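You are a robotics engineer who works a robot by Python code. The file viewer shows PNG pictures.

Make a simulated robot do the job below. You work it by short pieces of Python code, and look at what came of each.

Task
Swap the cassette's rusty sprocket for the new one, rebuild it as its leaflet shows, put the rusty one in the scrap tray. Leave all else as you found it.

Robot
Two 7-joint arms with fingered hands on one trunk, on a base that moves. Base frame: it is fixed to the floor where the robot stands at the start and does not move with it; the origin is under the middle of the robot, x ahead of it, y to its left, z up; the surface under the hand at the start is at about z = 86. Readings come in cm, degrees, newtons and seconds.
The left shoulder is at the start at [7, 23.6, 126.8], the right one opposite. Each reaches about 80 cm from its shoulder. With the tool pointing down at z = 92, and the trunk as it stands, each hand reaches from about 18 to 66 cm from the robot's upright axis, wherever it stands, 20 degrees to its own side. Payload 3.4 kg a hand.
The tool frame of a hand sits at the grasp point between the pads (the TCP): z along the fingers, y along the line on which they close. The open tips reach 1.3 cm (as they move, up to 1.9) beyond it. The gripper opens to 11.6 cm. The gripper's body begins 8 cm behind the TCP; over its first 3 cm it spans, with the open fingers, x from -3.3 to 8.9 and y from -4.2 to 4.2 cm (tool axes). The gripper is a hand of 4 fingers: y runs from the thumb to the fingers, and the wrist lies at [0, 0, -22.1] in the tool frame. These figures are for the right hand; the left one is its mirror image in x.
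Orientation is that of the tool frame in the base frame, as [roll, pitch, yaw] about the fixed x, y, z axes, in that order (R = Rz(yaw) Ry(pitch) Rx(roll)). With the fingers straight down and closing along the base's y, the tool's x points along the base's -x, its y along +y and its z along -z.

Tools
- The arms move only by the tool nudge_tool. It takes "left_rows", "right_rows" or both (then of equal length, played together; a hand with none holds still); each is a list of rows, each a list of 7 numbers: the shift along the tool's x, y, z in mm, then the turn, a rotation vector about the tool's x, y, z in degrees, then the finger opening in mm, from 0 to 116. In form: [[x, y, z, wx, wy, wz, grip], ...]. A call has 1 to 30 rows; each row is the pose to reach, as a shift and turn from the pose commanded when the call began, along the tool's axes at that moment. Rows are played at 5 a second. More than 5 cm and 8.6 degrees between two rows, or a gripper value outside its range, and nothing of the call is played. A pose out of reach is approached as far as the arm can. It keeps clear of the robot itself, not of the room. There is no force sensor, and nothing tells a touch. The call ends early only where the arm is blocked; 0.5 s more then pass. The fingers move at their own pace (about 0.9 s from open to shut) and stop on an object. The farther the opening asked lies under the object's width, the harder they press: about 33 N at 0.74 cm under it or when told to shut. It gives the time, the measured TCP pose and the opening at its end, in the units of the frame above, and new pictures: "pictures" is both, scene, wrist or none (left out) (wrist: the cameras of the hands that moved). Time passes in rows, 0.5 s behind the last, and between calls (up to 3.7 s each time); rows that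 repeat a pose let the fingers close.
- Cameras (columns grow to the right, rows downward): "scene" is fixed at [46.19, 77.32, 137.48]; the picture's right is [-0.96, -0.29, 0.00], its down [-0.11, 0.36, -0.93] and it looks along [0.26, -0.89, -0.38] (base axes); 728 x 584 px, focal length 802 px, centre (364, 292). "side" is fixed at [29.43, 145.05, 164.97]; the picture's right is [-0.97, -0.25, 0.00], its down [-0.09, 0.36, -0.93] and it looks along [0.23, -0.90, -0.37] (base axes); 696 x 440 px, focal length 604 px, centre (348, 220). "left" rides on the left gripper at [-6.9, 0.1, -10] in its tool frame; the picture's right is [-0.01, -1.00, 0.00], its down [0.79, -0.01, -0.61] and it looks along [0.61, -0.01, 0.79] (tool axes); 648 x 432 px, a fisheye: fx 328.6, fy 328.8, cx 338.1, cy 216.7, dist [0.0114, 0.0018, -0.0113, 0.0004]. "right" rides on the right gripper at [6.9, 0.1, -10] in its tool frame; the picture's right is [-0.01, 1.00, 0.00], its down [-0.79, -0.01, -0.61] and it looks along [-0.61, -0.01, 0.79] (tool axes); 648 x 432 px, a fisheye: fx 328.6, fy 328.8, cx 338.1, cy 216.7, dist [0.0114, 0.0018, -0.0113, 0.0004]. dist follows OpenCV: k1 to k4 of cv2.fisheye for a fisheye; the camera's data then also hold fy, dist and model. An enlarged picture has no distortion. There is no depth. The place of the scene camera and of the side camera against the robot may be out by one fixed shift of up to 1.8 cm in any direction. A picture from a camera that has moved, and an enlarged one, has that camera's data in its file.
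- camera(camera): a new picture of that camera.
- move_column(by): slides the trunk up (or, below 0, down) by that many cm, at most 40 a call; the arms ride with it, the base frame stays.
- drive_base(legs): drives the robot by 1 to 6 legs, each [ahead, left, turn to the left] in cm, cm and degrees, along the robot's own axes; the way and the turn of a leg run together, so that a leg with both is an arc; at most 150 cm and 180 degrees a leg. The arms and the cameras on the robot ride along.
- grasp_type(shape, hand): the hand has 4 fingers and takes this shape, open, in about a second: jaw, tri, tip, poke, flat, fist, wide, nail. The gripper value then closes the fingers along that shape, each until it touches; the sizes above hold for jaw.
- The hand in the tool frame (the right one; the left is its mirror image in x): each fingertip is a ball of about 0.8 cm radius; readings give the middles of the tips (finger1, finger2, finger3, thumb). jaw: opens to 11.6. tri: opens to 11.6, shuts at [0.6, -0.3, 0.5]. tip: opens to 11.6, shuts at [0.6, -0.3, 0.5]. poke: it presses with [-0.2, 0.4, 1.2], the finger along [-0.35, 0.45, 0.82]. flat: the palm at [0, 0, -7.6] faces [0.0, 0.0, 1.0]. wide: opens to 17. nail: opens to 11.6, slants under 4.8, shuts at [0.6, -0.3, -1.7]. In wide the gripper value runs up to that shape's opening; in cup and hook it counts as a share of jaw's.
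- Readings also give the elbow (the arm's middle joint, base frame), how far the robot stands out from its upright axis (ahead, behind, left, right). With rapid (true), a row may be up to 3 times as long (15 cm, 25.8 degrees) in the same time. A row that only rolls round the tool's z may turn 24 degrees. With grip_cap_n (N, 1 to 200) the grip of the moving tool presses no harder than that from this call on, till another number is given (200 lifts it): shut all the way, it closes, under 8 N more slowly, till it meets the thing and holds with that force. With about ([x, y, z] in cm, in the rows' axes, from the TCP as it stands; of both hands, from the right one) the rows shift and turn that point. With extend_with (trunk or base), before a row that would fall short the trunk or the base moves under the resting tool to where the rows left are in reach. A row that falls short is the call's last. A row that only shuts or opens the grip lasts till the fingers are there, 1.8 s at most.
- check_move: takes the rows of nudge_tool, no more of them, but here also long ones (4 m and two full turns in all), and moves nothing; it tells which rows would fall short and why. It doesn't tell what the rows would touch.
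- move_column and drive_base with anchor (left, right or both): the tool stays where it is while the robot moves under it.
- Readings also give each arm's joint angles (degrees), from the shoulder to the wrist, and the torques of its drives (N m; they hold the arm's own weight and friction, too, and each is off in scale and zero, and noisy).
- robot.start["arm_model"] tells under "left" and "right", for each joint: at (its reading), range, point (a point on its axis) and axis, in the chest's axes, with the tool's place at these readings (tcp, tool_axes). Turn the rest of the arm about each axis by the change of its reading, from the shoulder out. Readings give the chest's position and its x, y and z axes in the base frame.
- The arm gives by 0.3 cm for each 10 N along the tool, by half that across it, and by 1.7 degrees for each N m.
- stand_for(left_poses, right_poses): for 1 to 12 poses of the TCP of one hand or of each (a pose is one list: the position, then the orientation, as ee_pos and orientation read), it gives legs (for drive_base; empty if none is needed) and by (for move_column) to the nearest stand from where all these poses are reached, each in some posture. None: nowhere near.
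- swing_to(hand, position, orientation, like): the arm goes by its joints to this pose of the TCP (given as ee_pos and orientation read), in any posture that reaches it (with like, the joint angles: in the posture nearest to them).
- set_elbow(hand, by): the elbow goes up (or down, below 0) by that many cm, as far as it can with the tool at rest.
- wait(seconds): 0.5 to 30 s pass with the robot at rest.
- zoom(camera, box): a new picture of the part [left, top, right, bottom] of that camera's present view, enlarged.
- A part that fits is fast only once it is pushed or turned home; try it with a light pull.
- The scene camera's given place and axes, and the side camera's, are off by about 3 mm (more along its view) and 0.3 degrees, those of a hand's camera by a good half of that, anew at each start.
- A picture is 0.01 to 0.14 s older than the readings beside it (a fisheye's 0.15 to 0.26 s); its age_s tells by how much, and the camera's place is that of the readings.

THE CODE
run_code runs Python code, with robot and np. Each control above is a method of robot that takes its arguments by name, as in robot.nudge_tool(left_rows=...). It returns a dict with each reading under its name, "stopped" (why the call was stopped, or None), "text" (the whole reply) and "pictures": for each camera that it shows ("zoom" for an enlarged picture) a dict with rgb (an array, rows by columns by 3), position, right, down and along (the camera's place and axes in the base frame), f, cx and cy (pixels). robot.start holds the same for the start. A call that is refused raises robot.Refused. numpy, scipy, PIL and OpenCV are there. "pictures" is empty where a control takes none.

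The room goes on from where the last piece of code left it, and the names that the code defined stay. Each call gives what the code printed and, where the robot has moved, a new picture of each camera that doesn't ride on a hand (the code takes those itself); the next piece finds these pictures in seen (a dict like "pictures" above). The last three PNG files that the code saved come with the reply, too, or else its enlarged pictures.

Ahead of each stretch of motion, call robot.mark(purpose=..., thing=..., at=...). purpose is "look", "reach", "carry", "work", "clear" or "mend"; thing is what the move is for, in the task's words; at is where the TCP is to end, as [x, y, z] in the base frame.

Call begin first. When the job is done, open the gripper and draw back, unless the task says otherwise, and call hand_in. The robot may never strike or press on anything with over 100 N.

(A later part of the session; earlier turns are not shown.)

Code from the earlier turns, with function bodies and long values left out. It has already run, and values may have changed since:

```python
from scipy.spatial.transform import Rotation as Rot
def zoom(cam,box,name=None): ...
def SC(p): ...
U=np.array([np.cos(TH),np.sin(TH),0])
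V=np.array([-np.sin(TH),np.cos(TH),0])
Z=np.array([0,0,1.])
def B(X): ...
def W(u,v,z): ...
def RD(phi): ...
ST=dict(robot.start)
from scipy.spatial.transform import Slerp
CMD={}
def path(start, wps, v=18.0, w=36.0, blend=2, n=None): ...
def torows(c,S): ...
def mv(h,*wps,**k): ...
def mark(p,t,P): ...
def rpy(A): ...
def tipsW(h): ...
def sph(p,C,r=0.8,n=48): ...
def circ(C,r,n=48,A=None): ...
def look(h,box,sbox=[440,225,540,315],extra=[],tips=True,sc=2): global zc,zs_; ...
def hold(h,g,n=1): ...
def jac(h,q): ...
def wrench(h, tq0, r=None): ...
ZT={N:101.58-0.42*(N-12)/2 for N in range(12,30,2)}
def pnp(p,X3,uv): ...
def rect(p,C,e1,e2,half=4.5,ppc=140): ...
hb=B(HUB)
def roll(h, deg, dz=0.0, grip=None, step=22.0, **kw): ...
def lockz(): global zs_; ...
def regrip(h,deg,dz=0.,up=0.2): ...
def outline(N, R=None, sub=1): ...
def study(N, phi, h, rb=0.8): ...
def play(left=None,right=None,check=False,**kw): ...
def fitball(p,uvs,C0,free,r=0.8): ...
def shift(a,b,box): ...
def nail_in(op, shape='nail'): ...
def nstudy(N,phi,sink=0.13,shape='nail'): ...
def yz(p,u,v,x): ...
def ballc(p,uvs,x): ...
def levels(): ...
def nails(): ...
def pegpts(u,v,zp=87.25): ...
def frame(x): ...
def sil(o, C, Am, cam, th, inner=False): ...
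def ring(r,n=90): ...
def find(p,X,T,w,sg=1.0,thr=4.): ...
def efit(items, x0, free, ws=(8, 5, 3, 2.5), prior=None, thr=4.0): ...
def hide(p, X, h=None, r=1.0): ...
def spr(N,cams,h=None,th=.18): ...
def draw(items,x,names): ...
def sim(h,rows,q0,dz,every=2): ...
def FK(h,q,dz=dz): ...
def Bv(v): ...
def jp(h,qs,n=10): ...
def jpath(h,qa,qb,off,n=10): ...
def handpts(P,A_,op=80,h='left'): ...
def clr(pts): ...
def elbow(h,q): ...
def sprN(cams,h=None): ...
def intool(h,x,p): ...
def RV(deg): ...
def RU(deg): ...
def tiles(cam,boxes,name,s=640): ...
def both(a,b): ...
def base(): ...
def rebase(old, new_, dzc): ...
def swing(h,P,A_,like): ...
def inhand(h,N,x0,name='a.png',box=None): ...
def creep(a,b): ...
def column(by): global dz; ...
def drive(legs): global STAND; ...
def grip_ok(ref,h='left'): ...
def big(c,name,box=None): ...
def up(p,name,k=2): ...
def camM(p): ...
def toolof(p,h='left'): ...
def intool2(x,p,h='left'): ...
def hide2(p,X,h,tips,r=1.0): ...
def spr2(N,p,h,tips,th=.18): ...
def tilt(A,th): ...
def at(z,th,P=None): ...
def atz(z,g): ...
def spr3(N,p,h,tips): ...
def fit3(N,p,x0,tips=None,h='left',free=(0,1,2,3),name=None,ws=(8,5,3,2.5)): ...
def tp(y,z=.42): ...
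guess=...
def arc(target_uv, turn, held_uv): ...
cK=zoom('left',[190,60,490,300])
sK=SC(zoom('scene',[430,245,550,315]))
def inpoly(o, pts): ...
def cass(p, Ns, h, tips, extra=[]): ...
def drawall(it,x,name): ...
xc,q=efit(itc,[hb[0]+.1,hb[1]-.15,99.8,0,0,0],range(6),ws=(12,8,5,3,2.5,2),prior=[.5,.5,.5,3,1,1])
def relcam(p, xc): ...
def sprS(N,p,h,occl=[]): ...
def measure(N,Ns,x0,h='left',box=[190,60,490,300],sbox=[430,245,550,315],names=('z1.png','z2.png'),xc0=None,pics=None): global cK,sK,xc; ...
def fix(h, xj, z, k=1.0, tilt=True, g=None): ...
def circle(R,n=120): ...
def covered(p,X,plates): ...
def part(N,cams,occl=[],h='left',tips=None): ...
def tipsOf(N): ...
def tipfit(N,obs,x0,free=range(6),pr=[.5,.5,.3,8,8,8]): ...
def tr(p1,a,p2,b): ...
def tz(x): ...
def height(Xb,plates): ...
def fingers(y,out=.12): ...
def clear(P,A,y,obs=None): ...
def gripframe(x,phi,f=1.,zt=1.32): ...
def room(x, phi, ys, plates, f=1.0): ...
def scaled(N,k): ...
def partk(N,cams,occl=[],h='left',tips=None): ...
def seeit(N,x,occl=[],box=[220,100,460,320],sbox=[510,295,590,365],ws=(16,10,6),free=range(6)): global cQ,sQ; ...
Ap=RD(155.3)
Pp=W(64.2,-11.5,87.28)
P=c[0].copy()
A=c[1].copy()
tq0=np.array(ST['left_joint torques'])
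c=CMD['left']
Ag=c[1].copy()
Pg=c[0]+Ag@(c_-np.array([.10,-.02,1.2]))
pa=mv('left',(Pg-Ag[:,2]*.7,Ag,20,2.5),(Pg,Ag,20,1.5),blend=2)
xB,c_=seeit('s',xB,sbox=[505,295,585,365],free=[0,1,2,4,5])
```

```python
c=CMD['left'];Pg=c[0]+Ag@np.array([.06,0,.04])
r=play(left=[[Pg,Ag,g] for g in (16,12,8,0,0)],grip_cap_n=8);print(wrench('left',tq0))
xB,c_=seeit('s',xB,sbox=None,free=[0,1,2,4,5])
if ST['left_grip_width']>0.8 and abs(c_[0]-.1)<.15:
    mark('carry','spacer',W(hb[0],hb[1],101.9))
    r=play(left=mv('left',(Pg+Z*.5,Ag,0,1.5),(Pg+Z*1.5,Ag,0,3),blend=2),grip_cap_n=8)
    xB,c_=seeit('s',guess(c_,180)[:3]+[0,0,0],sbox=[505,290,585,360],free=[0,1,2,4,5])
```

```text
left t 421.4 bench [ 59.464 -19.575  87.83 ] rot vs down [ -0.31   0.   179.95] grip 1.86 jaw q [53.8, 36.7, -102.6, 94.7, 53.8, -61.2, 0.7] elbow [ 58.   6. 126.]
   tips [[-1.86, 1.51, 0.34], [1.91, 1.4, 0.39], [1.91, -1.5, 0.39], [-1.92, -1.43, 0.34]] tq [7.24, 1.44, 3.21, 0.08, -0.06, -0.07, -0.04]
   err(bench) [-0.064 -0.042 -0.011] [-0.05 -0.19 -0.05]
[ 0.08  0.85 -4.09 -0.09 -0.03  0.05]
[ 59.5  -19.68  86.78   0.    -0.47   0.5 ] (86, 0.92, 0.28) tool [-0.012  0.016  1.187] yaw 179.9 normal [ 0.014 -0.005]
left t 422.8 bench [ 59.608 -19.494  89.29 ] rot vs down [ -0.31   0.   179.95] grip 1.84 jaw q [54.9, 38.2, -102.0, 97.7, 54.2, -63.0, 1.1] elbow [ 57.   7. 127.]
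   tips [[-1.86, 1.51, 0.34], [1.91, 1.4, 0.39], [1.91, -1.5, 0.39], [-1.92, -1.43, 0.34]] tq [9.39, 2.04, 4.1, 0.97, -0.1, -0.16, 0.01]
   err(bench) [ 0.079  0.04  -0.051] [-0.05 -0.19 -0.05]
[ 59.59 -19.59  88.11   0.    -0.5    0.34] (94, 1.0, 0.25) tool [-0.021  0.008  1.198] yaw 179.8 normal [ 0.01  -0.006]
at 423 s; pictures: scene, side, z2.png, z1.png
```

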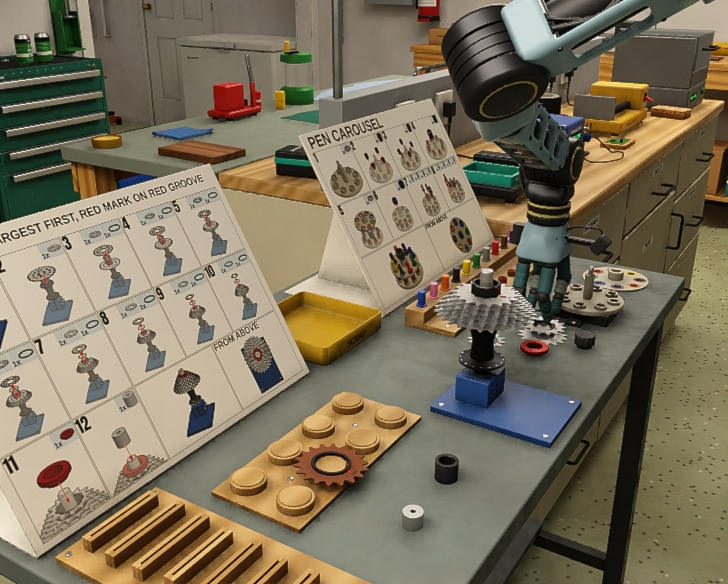

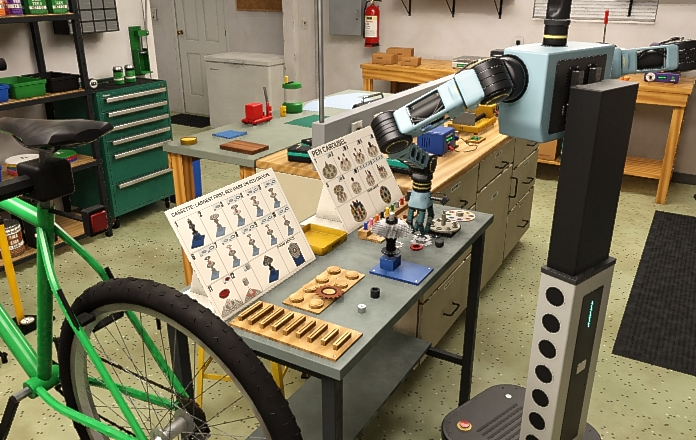

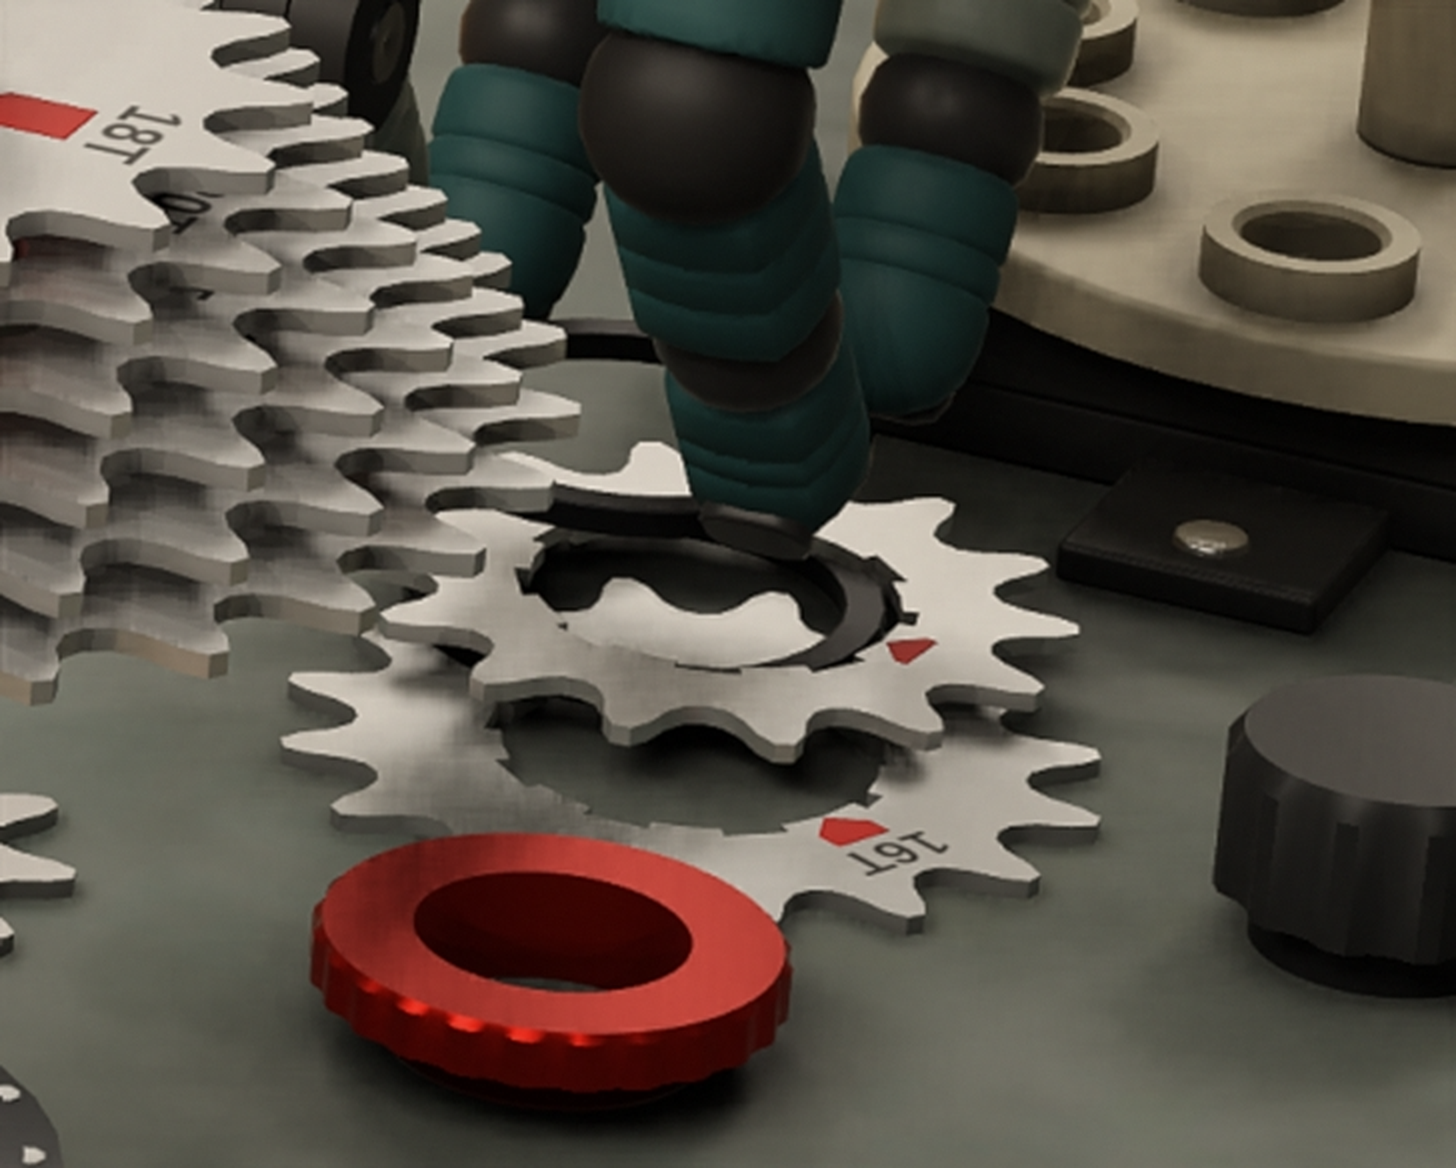

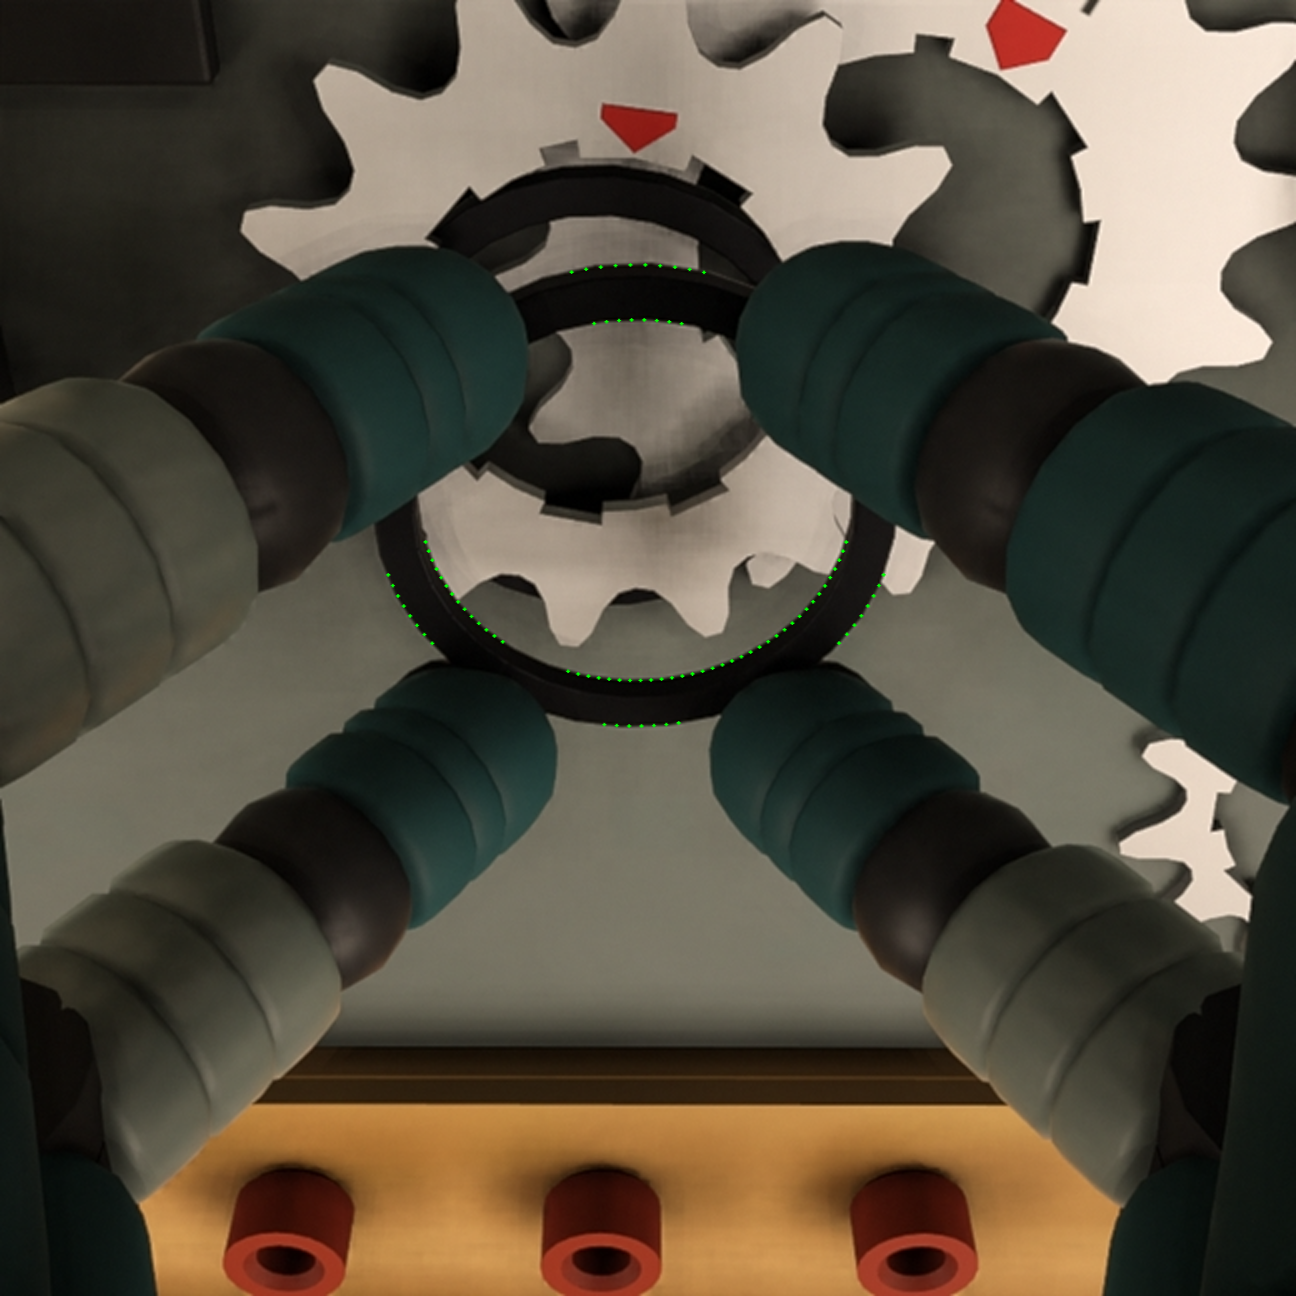

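```python
def tohub(A,zend=103.35,v=10.):
    c=CMD['left'];b=B(c[0]);hu,hv=hb[0],hb[1];d=np.array([b[0]-hu,b[1]-hv]);L=np.linalg.norm(d);d/=L
    pt=lambda s,z:W(hu+d[0]*s,hv+d[1]*s,z)
    Am=lambda f:Slerp([0,1],Rot.from_matrix([c[1],A]))(f).as_matrix()
    wps=[(pt(max(L-.7,14),b[2]+3),Am(.1),0,v*.7),(pt(14,102.3),Am(.6),0),(pt(6.5,105.7),Am(.9),0),(pt(0,105.6),A,0,v*.8),(pt(0,105.0),A,0,3),(pt(0,zend),A,0,4)]
    return mv('left',*wps,v=v,w=30,blend=3)
pa=tohub(RD(185));print(len(pa),[B(s[0]).round(1).tolist() for s in pa[-9:]])
cm=play(left=pa,check=True);print(cm)
def measureS(Ns,x0,h='left',box=[190,60,490,300],sbox=[430,245,550,315],xc0=None,pics=None,occ=[]):
    global cK,sK,xc
    if pics is None: cK=zoom(h,box);sK=SC(zoom('scene',sbox));cK['hand']=True
    tips=ST[h+'_fingertips']
    itc=cass(cK,Ns,h,tips,[(2.2,)+frame(x0)]);xc,q=efit(itc,[hb[0],hb[1],99.88,0,0,0] if xc0 is None else xc0,[0,1,2,3],ws=(16,10,6,4,3,2.5,2));print('cassette',xc.round(3),q)
    c2=relcam(cK,xc);c2['position']=c2['position']-[0,0,.022];xr=np.array(x0,float);xr[:3]+=np.array([hb[0],hb[1],ZT[20]-.022])-xc[:3]
    x,q=efit(part('s',[c2]),xr,[0,1,2],ws=(6,4,3,2.5),prior=[.1,.1,.05,1,1,1],thr=2.5);print('hand only: du dv %.3f %.3f z %.3f'%(x[0]-hb[0],x[1]-hb[1],x[2]),q,'pred',(xr[:3]-[hb[0],hb[1],0]).round(3))
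    it=part('s',[c2,sK]);x,q=efit(it,x,[0,1,2,4,5],ws=(4,3,2.5,2),prior=[.1,.1,.05,1,.5,.5],thr=2.5);print('joint: du dv %.3f %.3f z %.3f tilt %.2f %.2f'%(x[0]-hb[0],x[1]-hb[1],x[2],x[4],x[5]),q)
    draw(it,x,['z1.png','z2.png']);return x
def guess2(c_):
    # the held part's place, by the pose stored with a fresh picture
    p=robot.camera(camera='left')['pictures']['left'];P_,A_=toolof(p);return list(B(P_+A_@np.array(c_)))
if cm.startswith('every') and len(pa)<=30:
    r=play(left=pa,grip_cap_n=8)
    cS=c_.copy();xj=measureS([18,20,22,24,26,28],guess2(cS)+[0,0,0])
```

```text
23 [[58.2, -1.1, 105.6], [58.1, 0.4, 105.7], [58.0, 2.0, 105.6], [57.9, 3.5, 105.6], [57.8, 4.6, 105.4], [57.8, 4.9, 104.9], [57.8, 4.9, 104.1], [57.8, 4.9, 103.6], [57.8, 4.9, 103.4]]
every row is in reach
left fingertips at the last pose, as now bent (base frame): [[54.8, -11.9, 102.9], [58.6, -12.5, 102.9], [59.1, -9.7, 102.9], [55.4, -9.0, 102.9]]
left t 428.3 bench [ 57.713   4.922 103.3  ] rot vs down [   0.     -0.   -175.25] grip 1.85 jaw q [62.8, 101.0, -99.4, 134.5, 66.5, -61.2, -26.3] elbow [ 42.  26. 141.]
   tips [[-1.86, 1.51, 0.34], [1.91, 1.4, 0.39], [1.91, -1.5, 0.39], [-1.92, -1.43, 0.34]] tq [2.61, 3.97, 3.76, -0.16, -0.06, -0.2, 0.03]
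   err(bench) [-0.099  0.056 -0.05 ] [-0.    0.   -0.25]
cassette [58.053  4.796 99.852 -0.018  0.     0.   ] (962, 0.83, 0.48)
hand only: du dv -0.175 0.133 z 102.105 (84, 0.95, 0.23) pred [ -0.171   0.129 102.145]
joint: du dv -0.151 0.143 z 102.069 tilt -0.36 -0.14 (136, 0.96, 0.25)
at 428 s; pictures: scene, side, z1.png, z2.png
```

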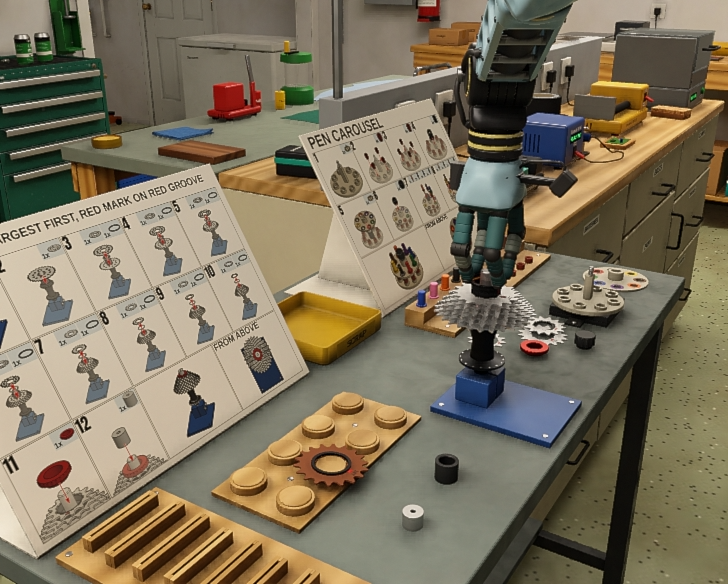

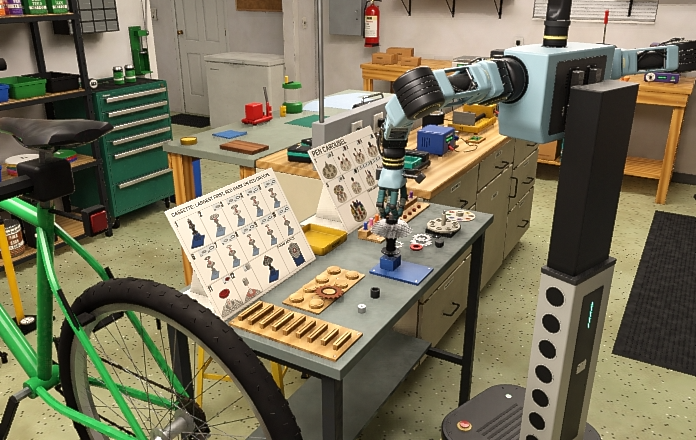

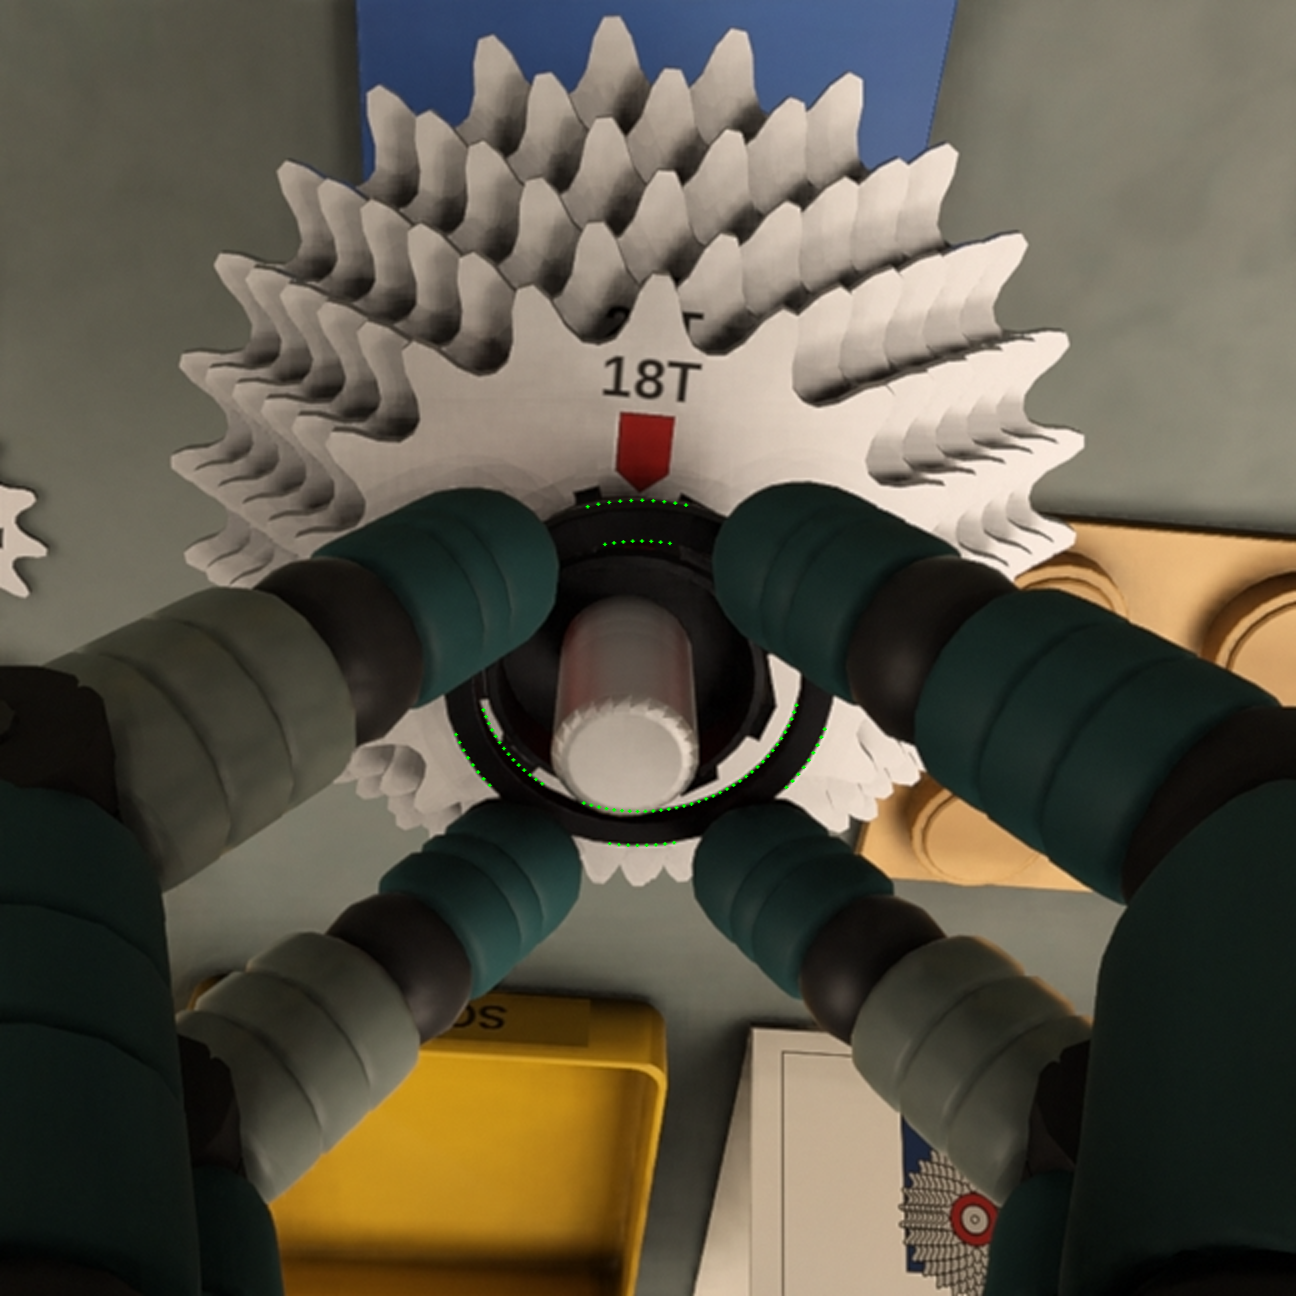

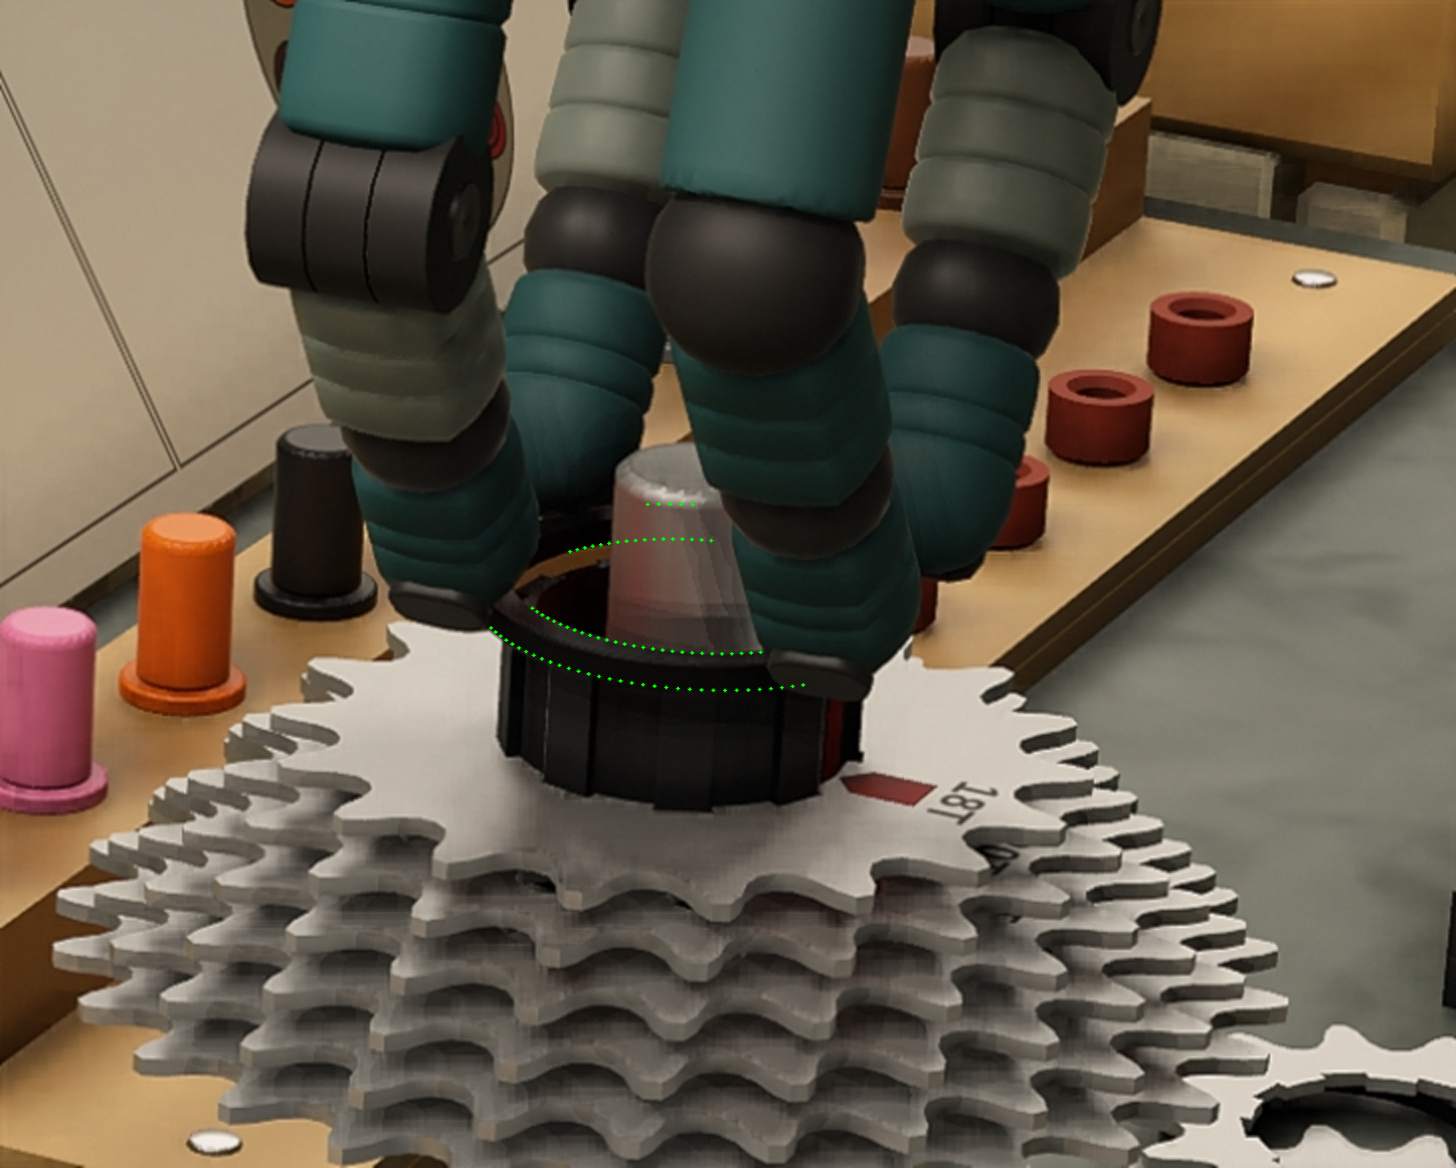

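```python
xj[3]=0;e=fix('left',xj,101.85,tilt=False)
r=play(left=mv('left',(e[0],e[1],0,.7),blend=2),grip_cap_n=8)
cS=np.array([0.0,0.0,1.27])
xj=measureS([18,20,22,24,26,28],guess2(cS)+[0,0,0],xc0=list(xc[:4])+[0,0])
```

```text
left t 429.3 bench [ 57.9     4.808 103.1  ] rot vs down [  -0.01    0.15 -175.25] grip 1.85 jaw q [62.7, 100.1, -99.4, 134.0, 66.2, -61.2, -25.8] elbow [ 43.  26. 141.]
   tips [[-1.86, 1.51, 0.34], [1.91, 1.4, 0.39], [1.91, -1.5, 0.39], [-1.92, -1.43, 0.34]] tq [1.98, 3.71, 3.72, 0.47, -0.02, 0.04, 0.0]
   err(bench) [-0.063  0.085 -0.031] [ 0.1  -0.02 -0.25]
cassette [58.092  4.82  99.895 -0.057  0.     0.   ] (970, 0.84, 0.47)
hand only: du dv -0.096 -0.076 z 101.960 (73, 0.85, 0.2) pred [ -0.018  -0.07  101.869]
joint: du dv -0.140 -0.080 z 102.010 tilt 0.05 -0.19 (92, 0.91, 0.27)
at 429 s; pictures: scene, side, z1.png, z2.png
```

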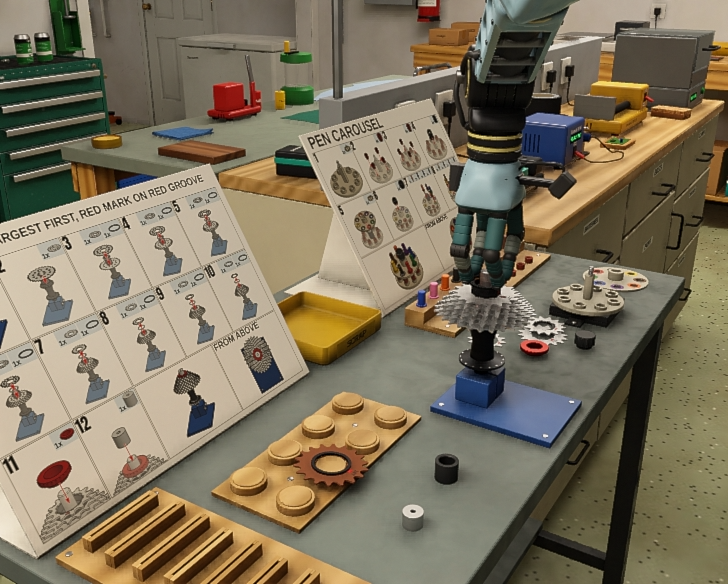

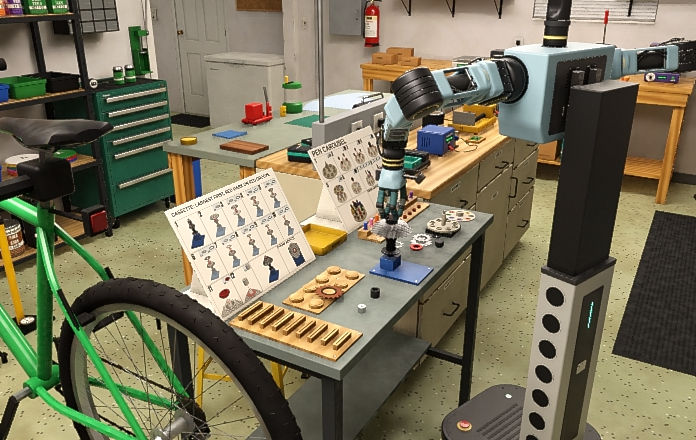

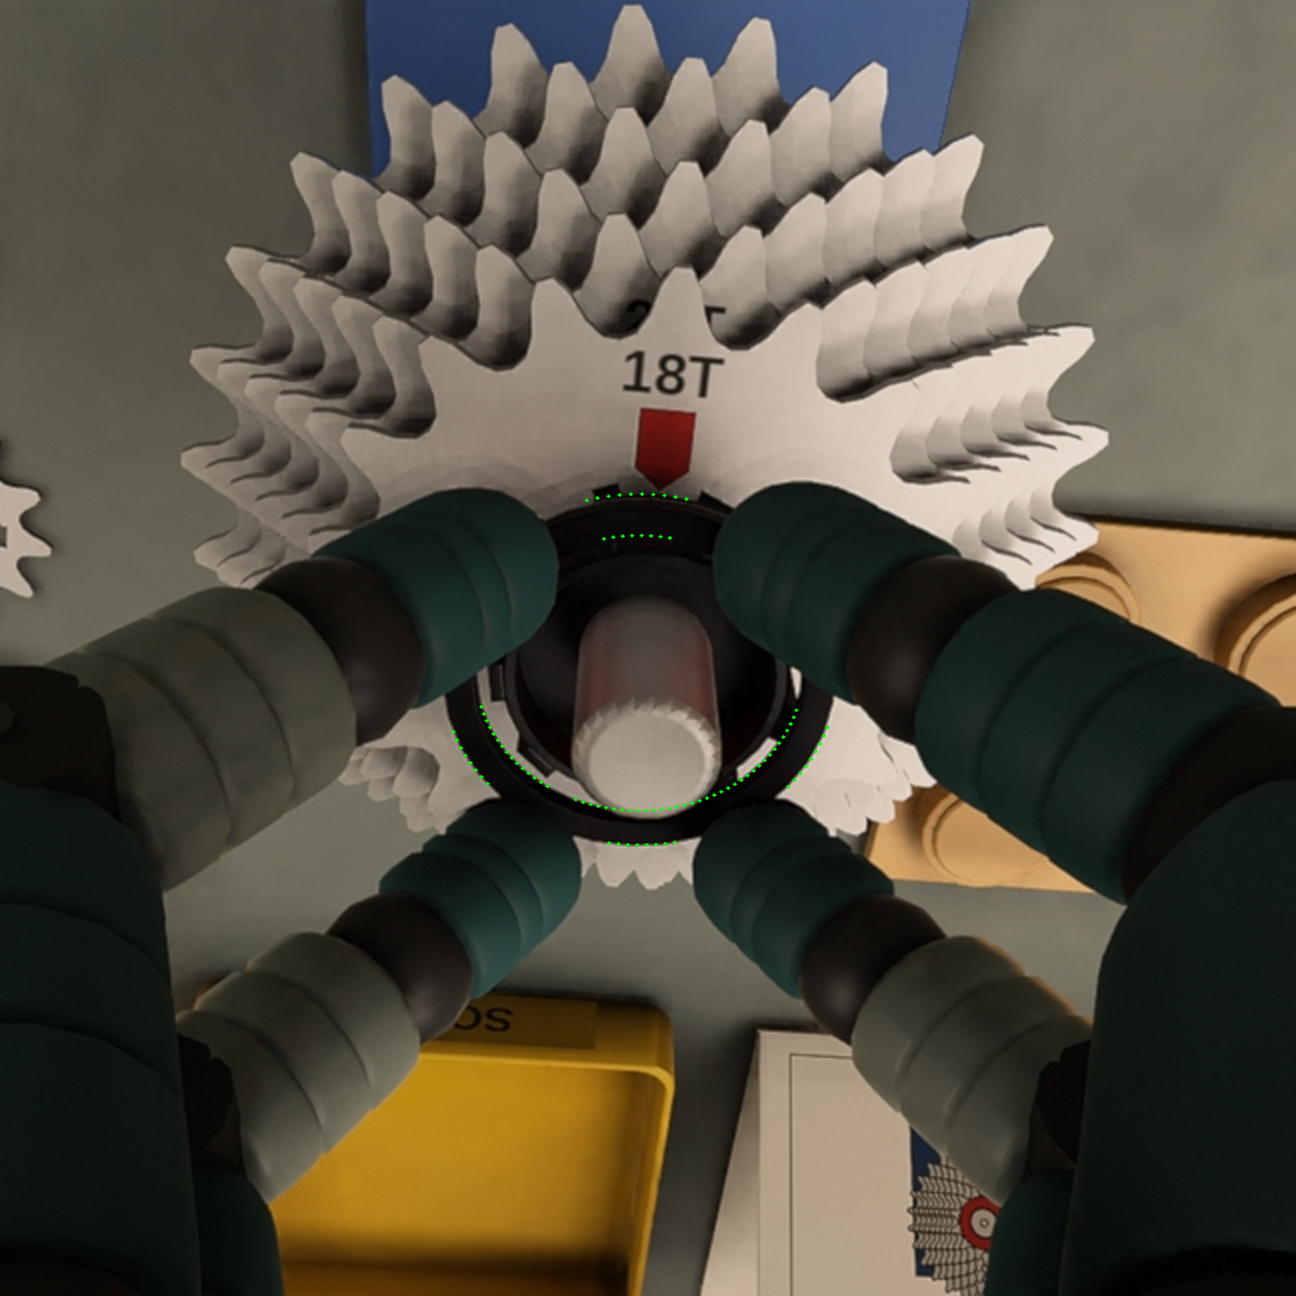

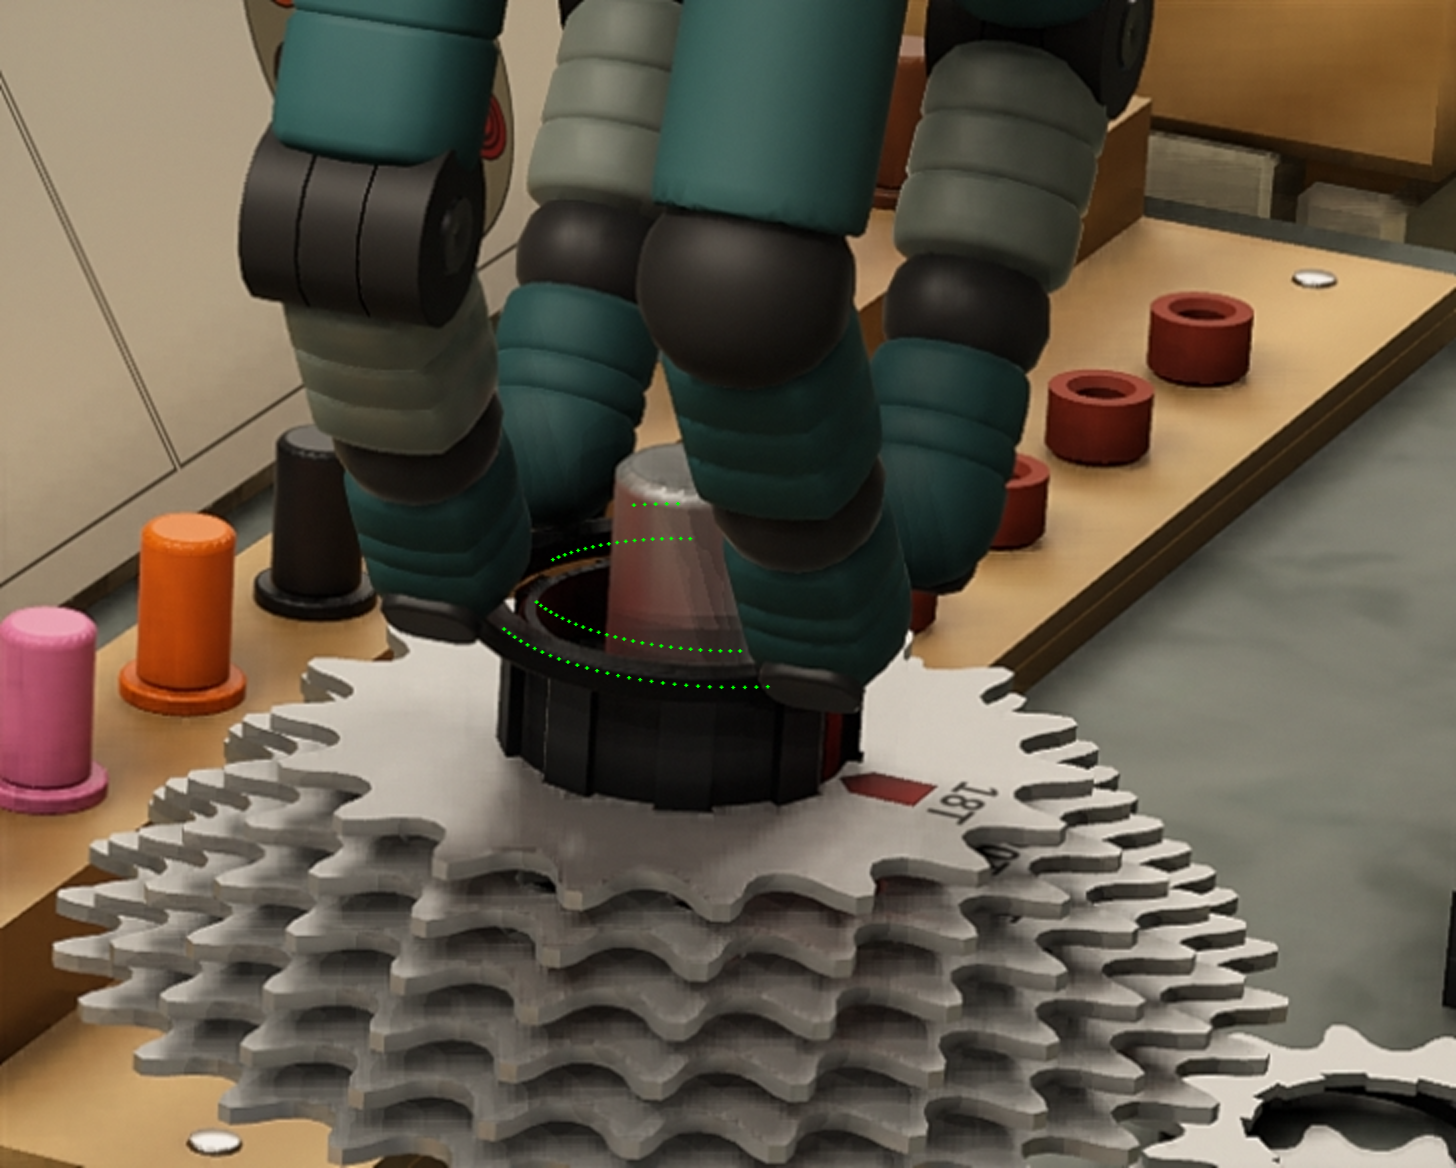

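```python
def pred(Ns,c_,h='left',box=[190,60,490,300],R=2.2,show_=True,N='s'):
    global cK,sK,xc
    cK=zoom(h,box);cK['hand']=True;P_,A_=toolof(cK);x0=list(B(P_+A_@np.array(c_)))+[0,0,0]
    itc=cass(cK,Ns,h,ST[h+'_fingertips'],[(R,)+frame(x0)]);xc,q=efit(itc,list(xc[:4])+[0,0],[0,1,2,3],ws=(16,10,6,4,3,2.5,2))
    xr=np.array(x0,float);xr[:3]+=np.array([hb[0],hb[1],ZT[20]-.022])-xc[:3];print('pred du dv z',(xr[:3]-[hb[0],hb[1],0]).round(3),q)
    if show_:
        sK=SC(zoom('scene',[450,255,530,315]));c2=relcam(cK,xc);c2['position']=c2['position']-[0,0,.022];draw(part(N,[c2,sK]),xr,['z1.png','z2.png'])
    return xr
c=CMD['left'];r=play(left=mv('left',(c[0]+U*.012+V*.06-Z*.04,c[1],0,.3),blend=2),grip_cap_n=8)
cS=np.array([0.0,-.004,1.274]);xj=pred([18,20,22,24,26,28],cS)
```

```text
left t 430.0 bench [ 57.898   4.818 103.08 ] rot vs down [   0.15    0.16 -175.25] grip 1.85 jaw q [62.6, 100.1, -99.4, 134.0, 66.1, -61.2, -25.6] elbow [ 43.  26. 141.]
   tips [[-1.86, 1.51, 0.34], [1.91, 1.4, 0.39], [1.91, -1.5, 0.39], [-1.92, -1.43, 0.34]] tq [1.66, 3.3, 3.09, 0.26, 0.15, 0.21, -0.04]
   err(bench) [-0.077  0.034 -0.011] [ 0.08 -0.12 -0.25]
pred du dv z [ -0.01   -0.053 101.837] (976, 0.85, 0.47)
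at 430 s; pictures: scene, side, z1.png, z2.png
```

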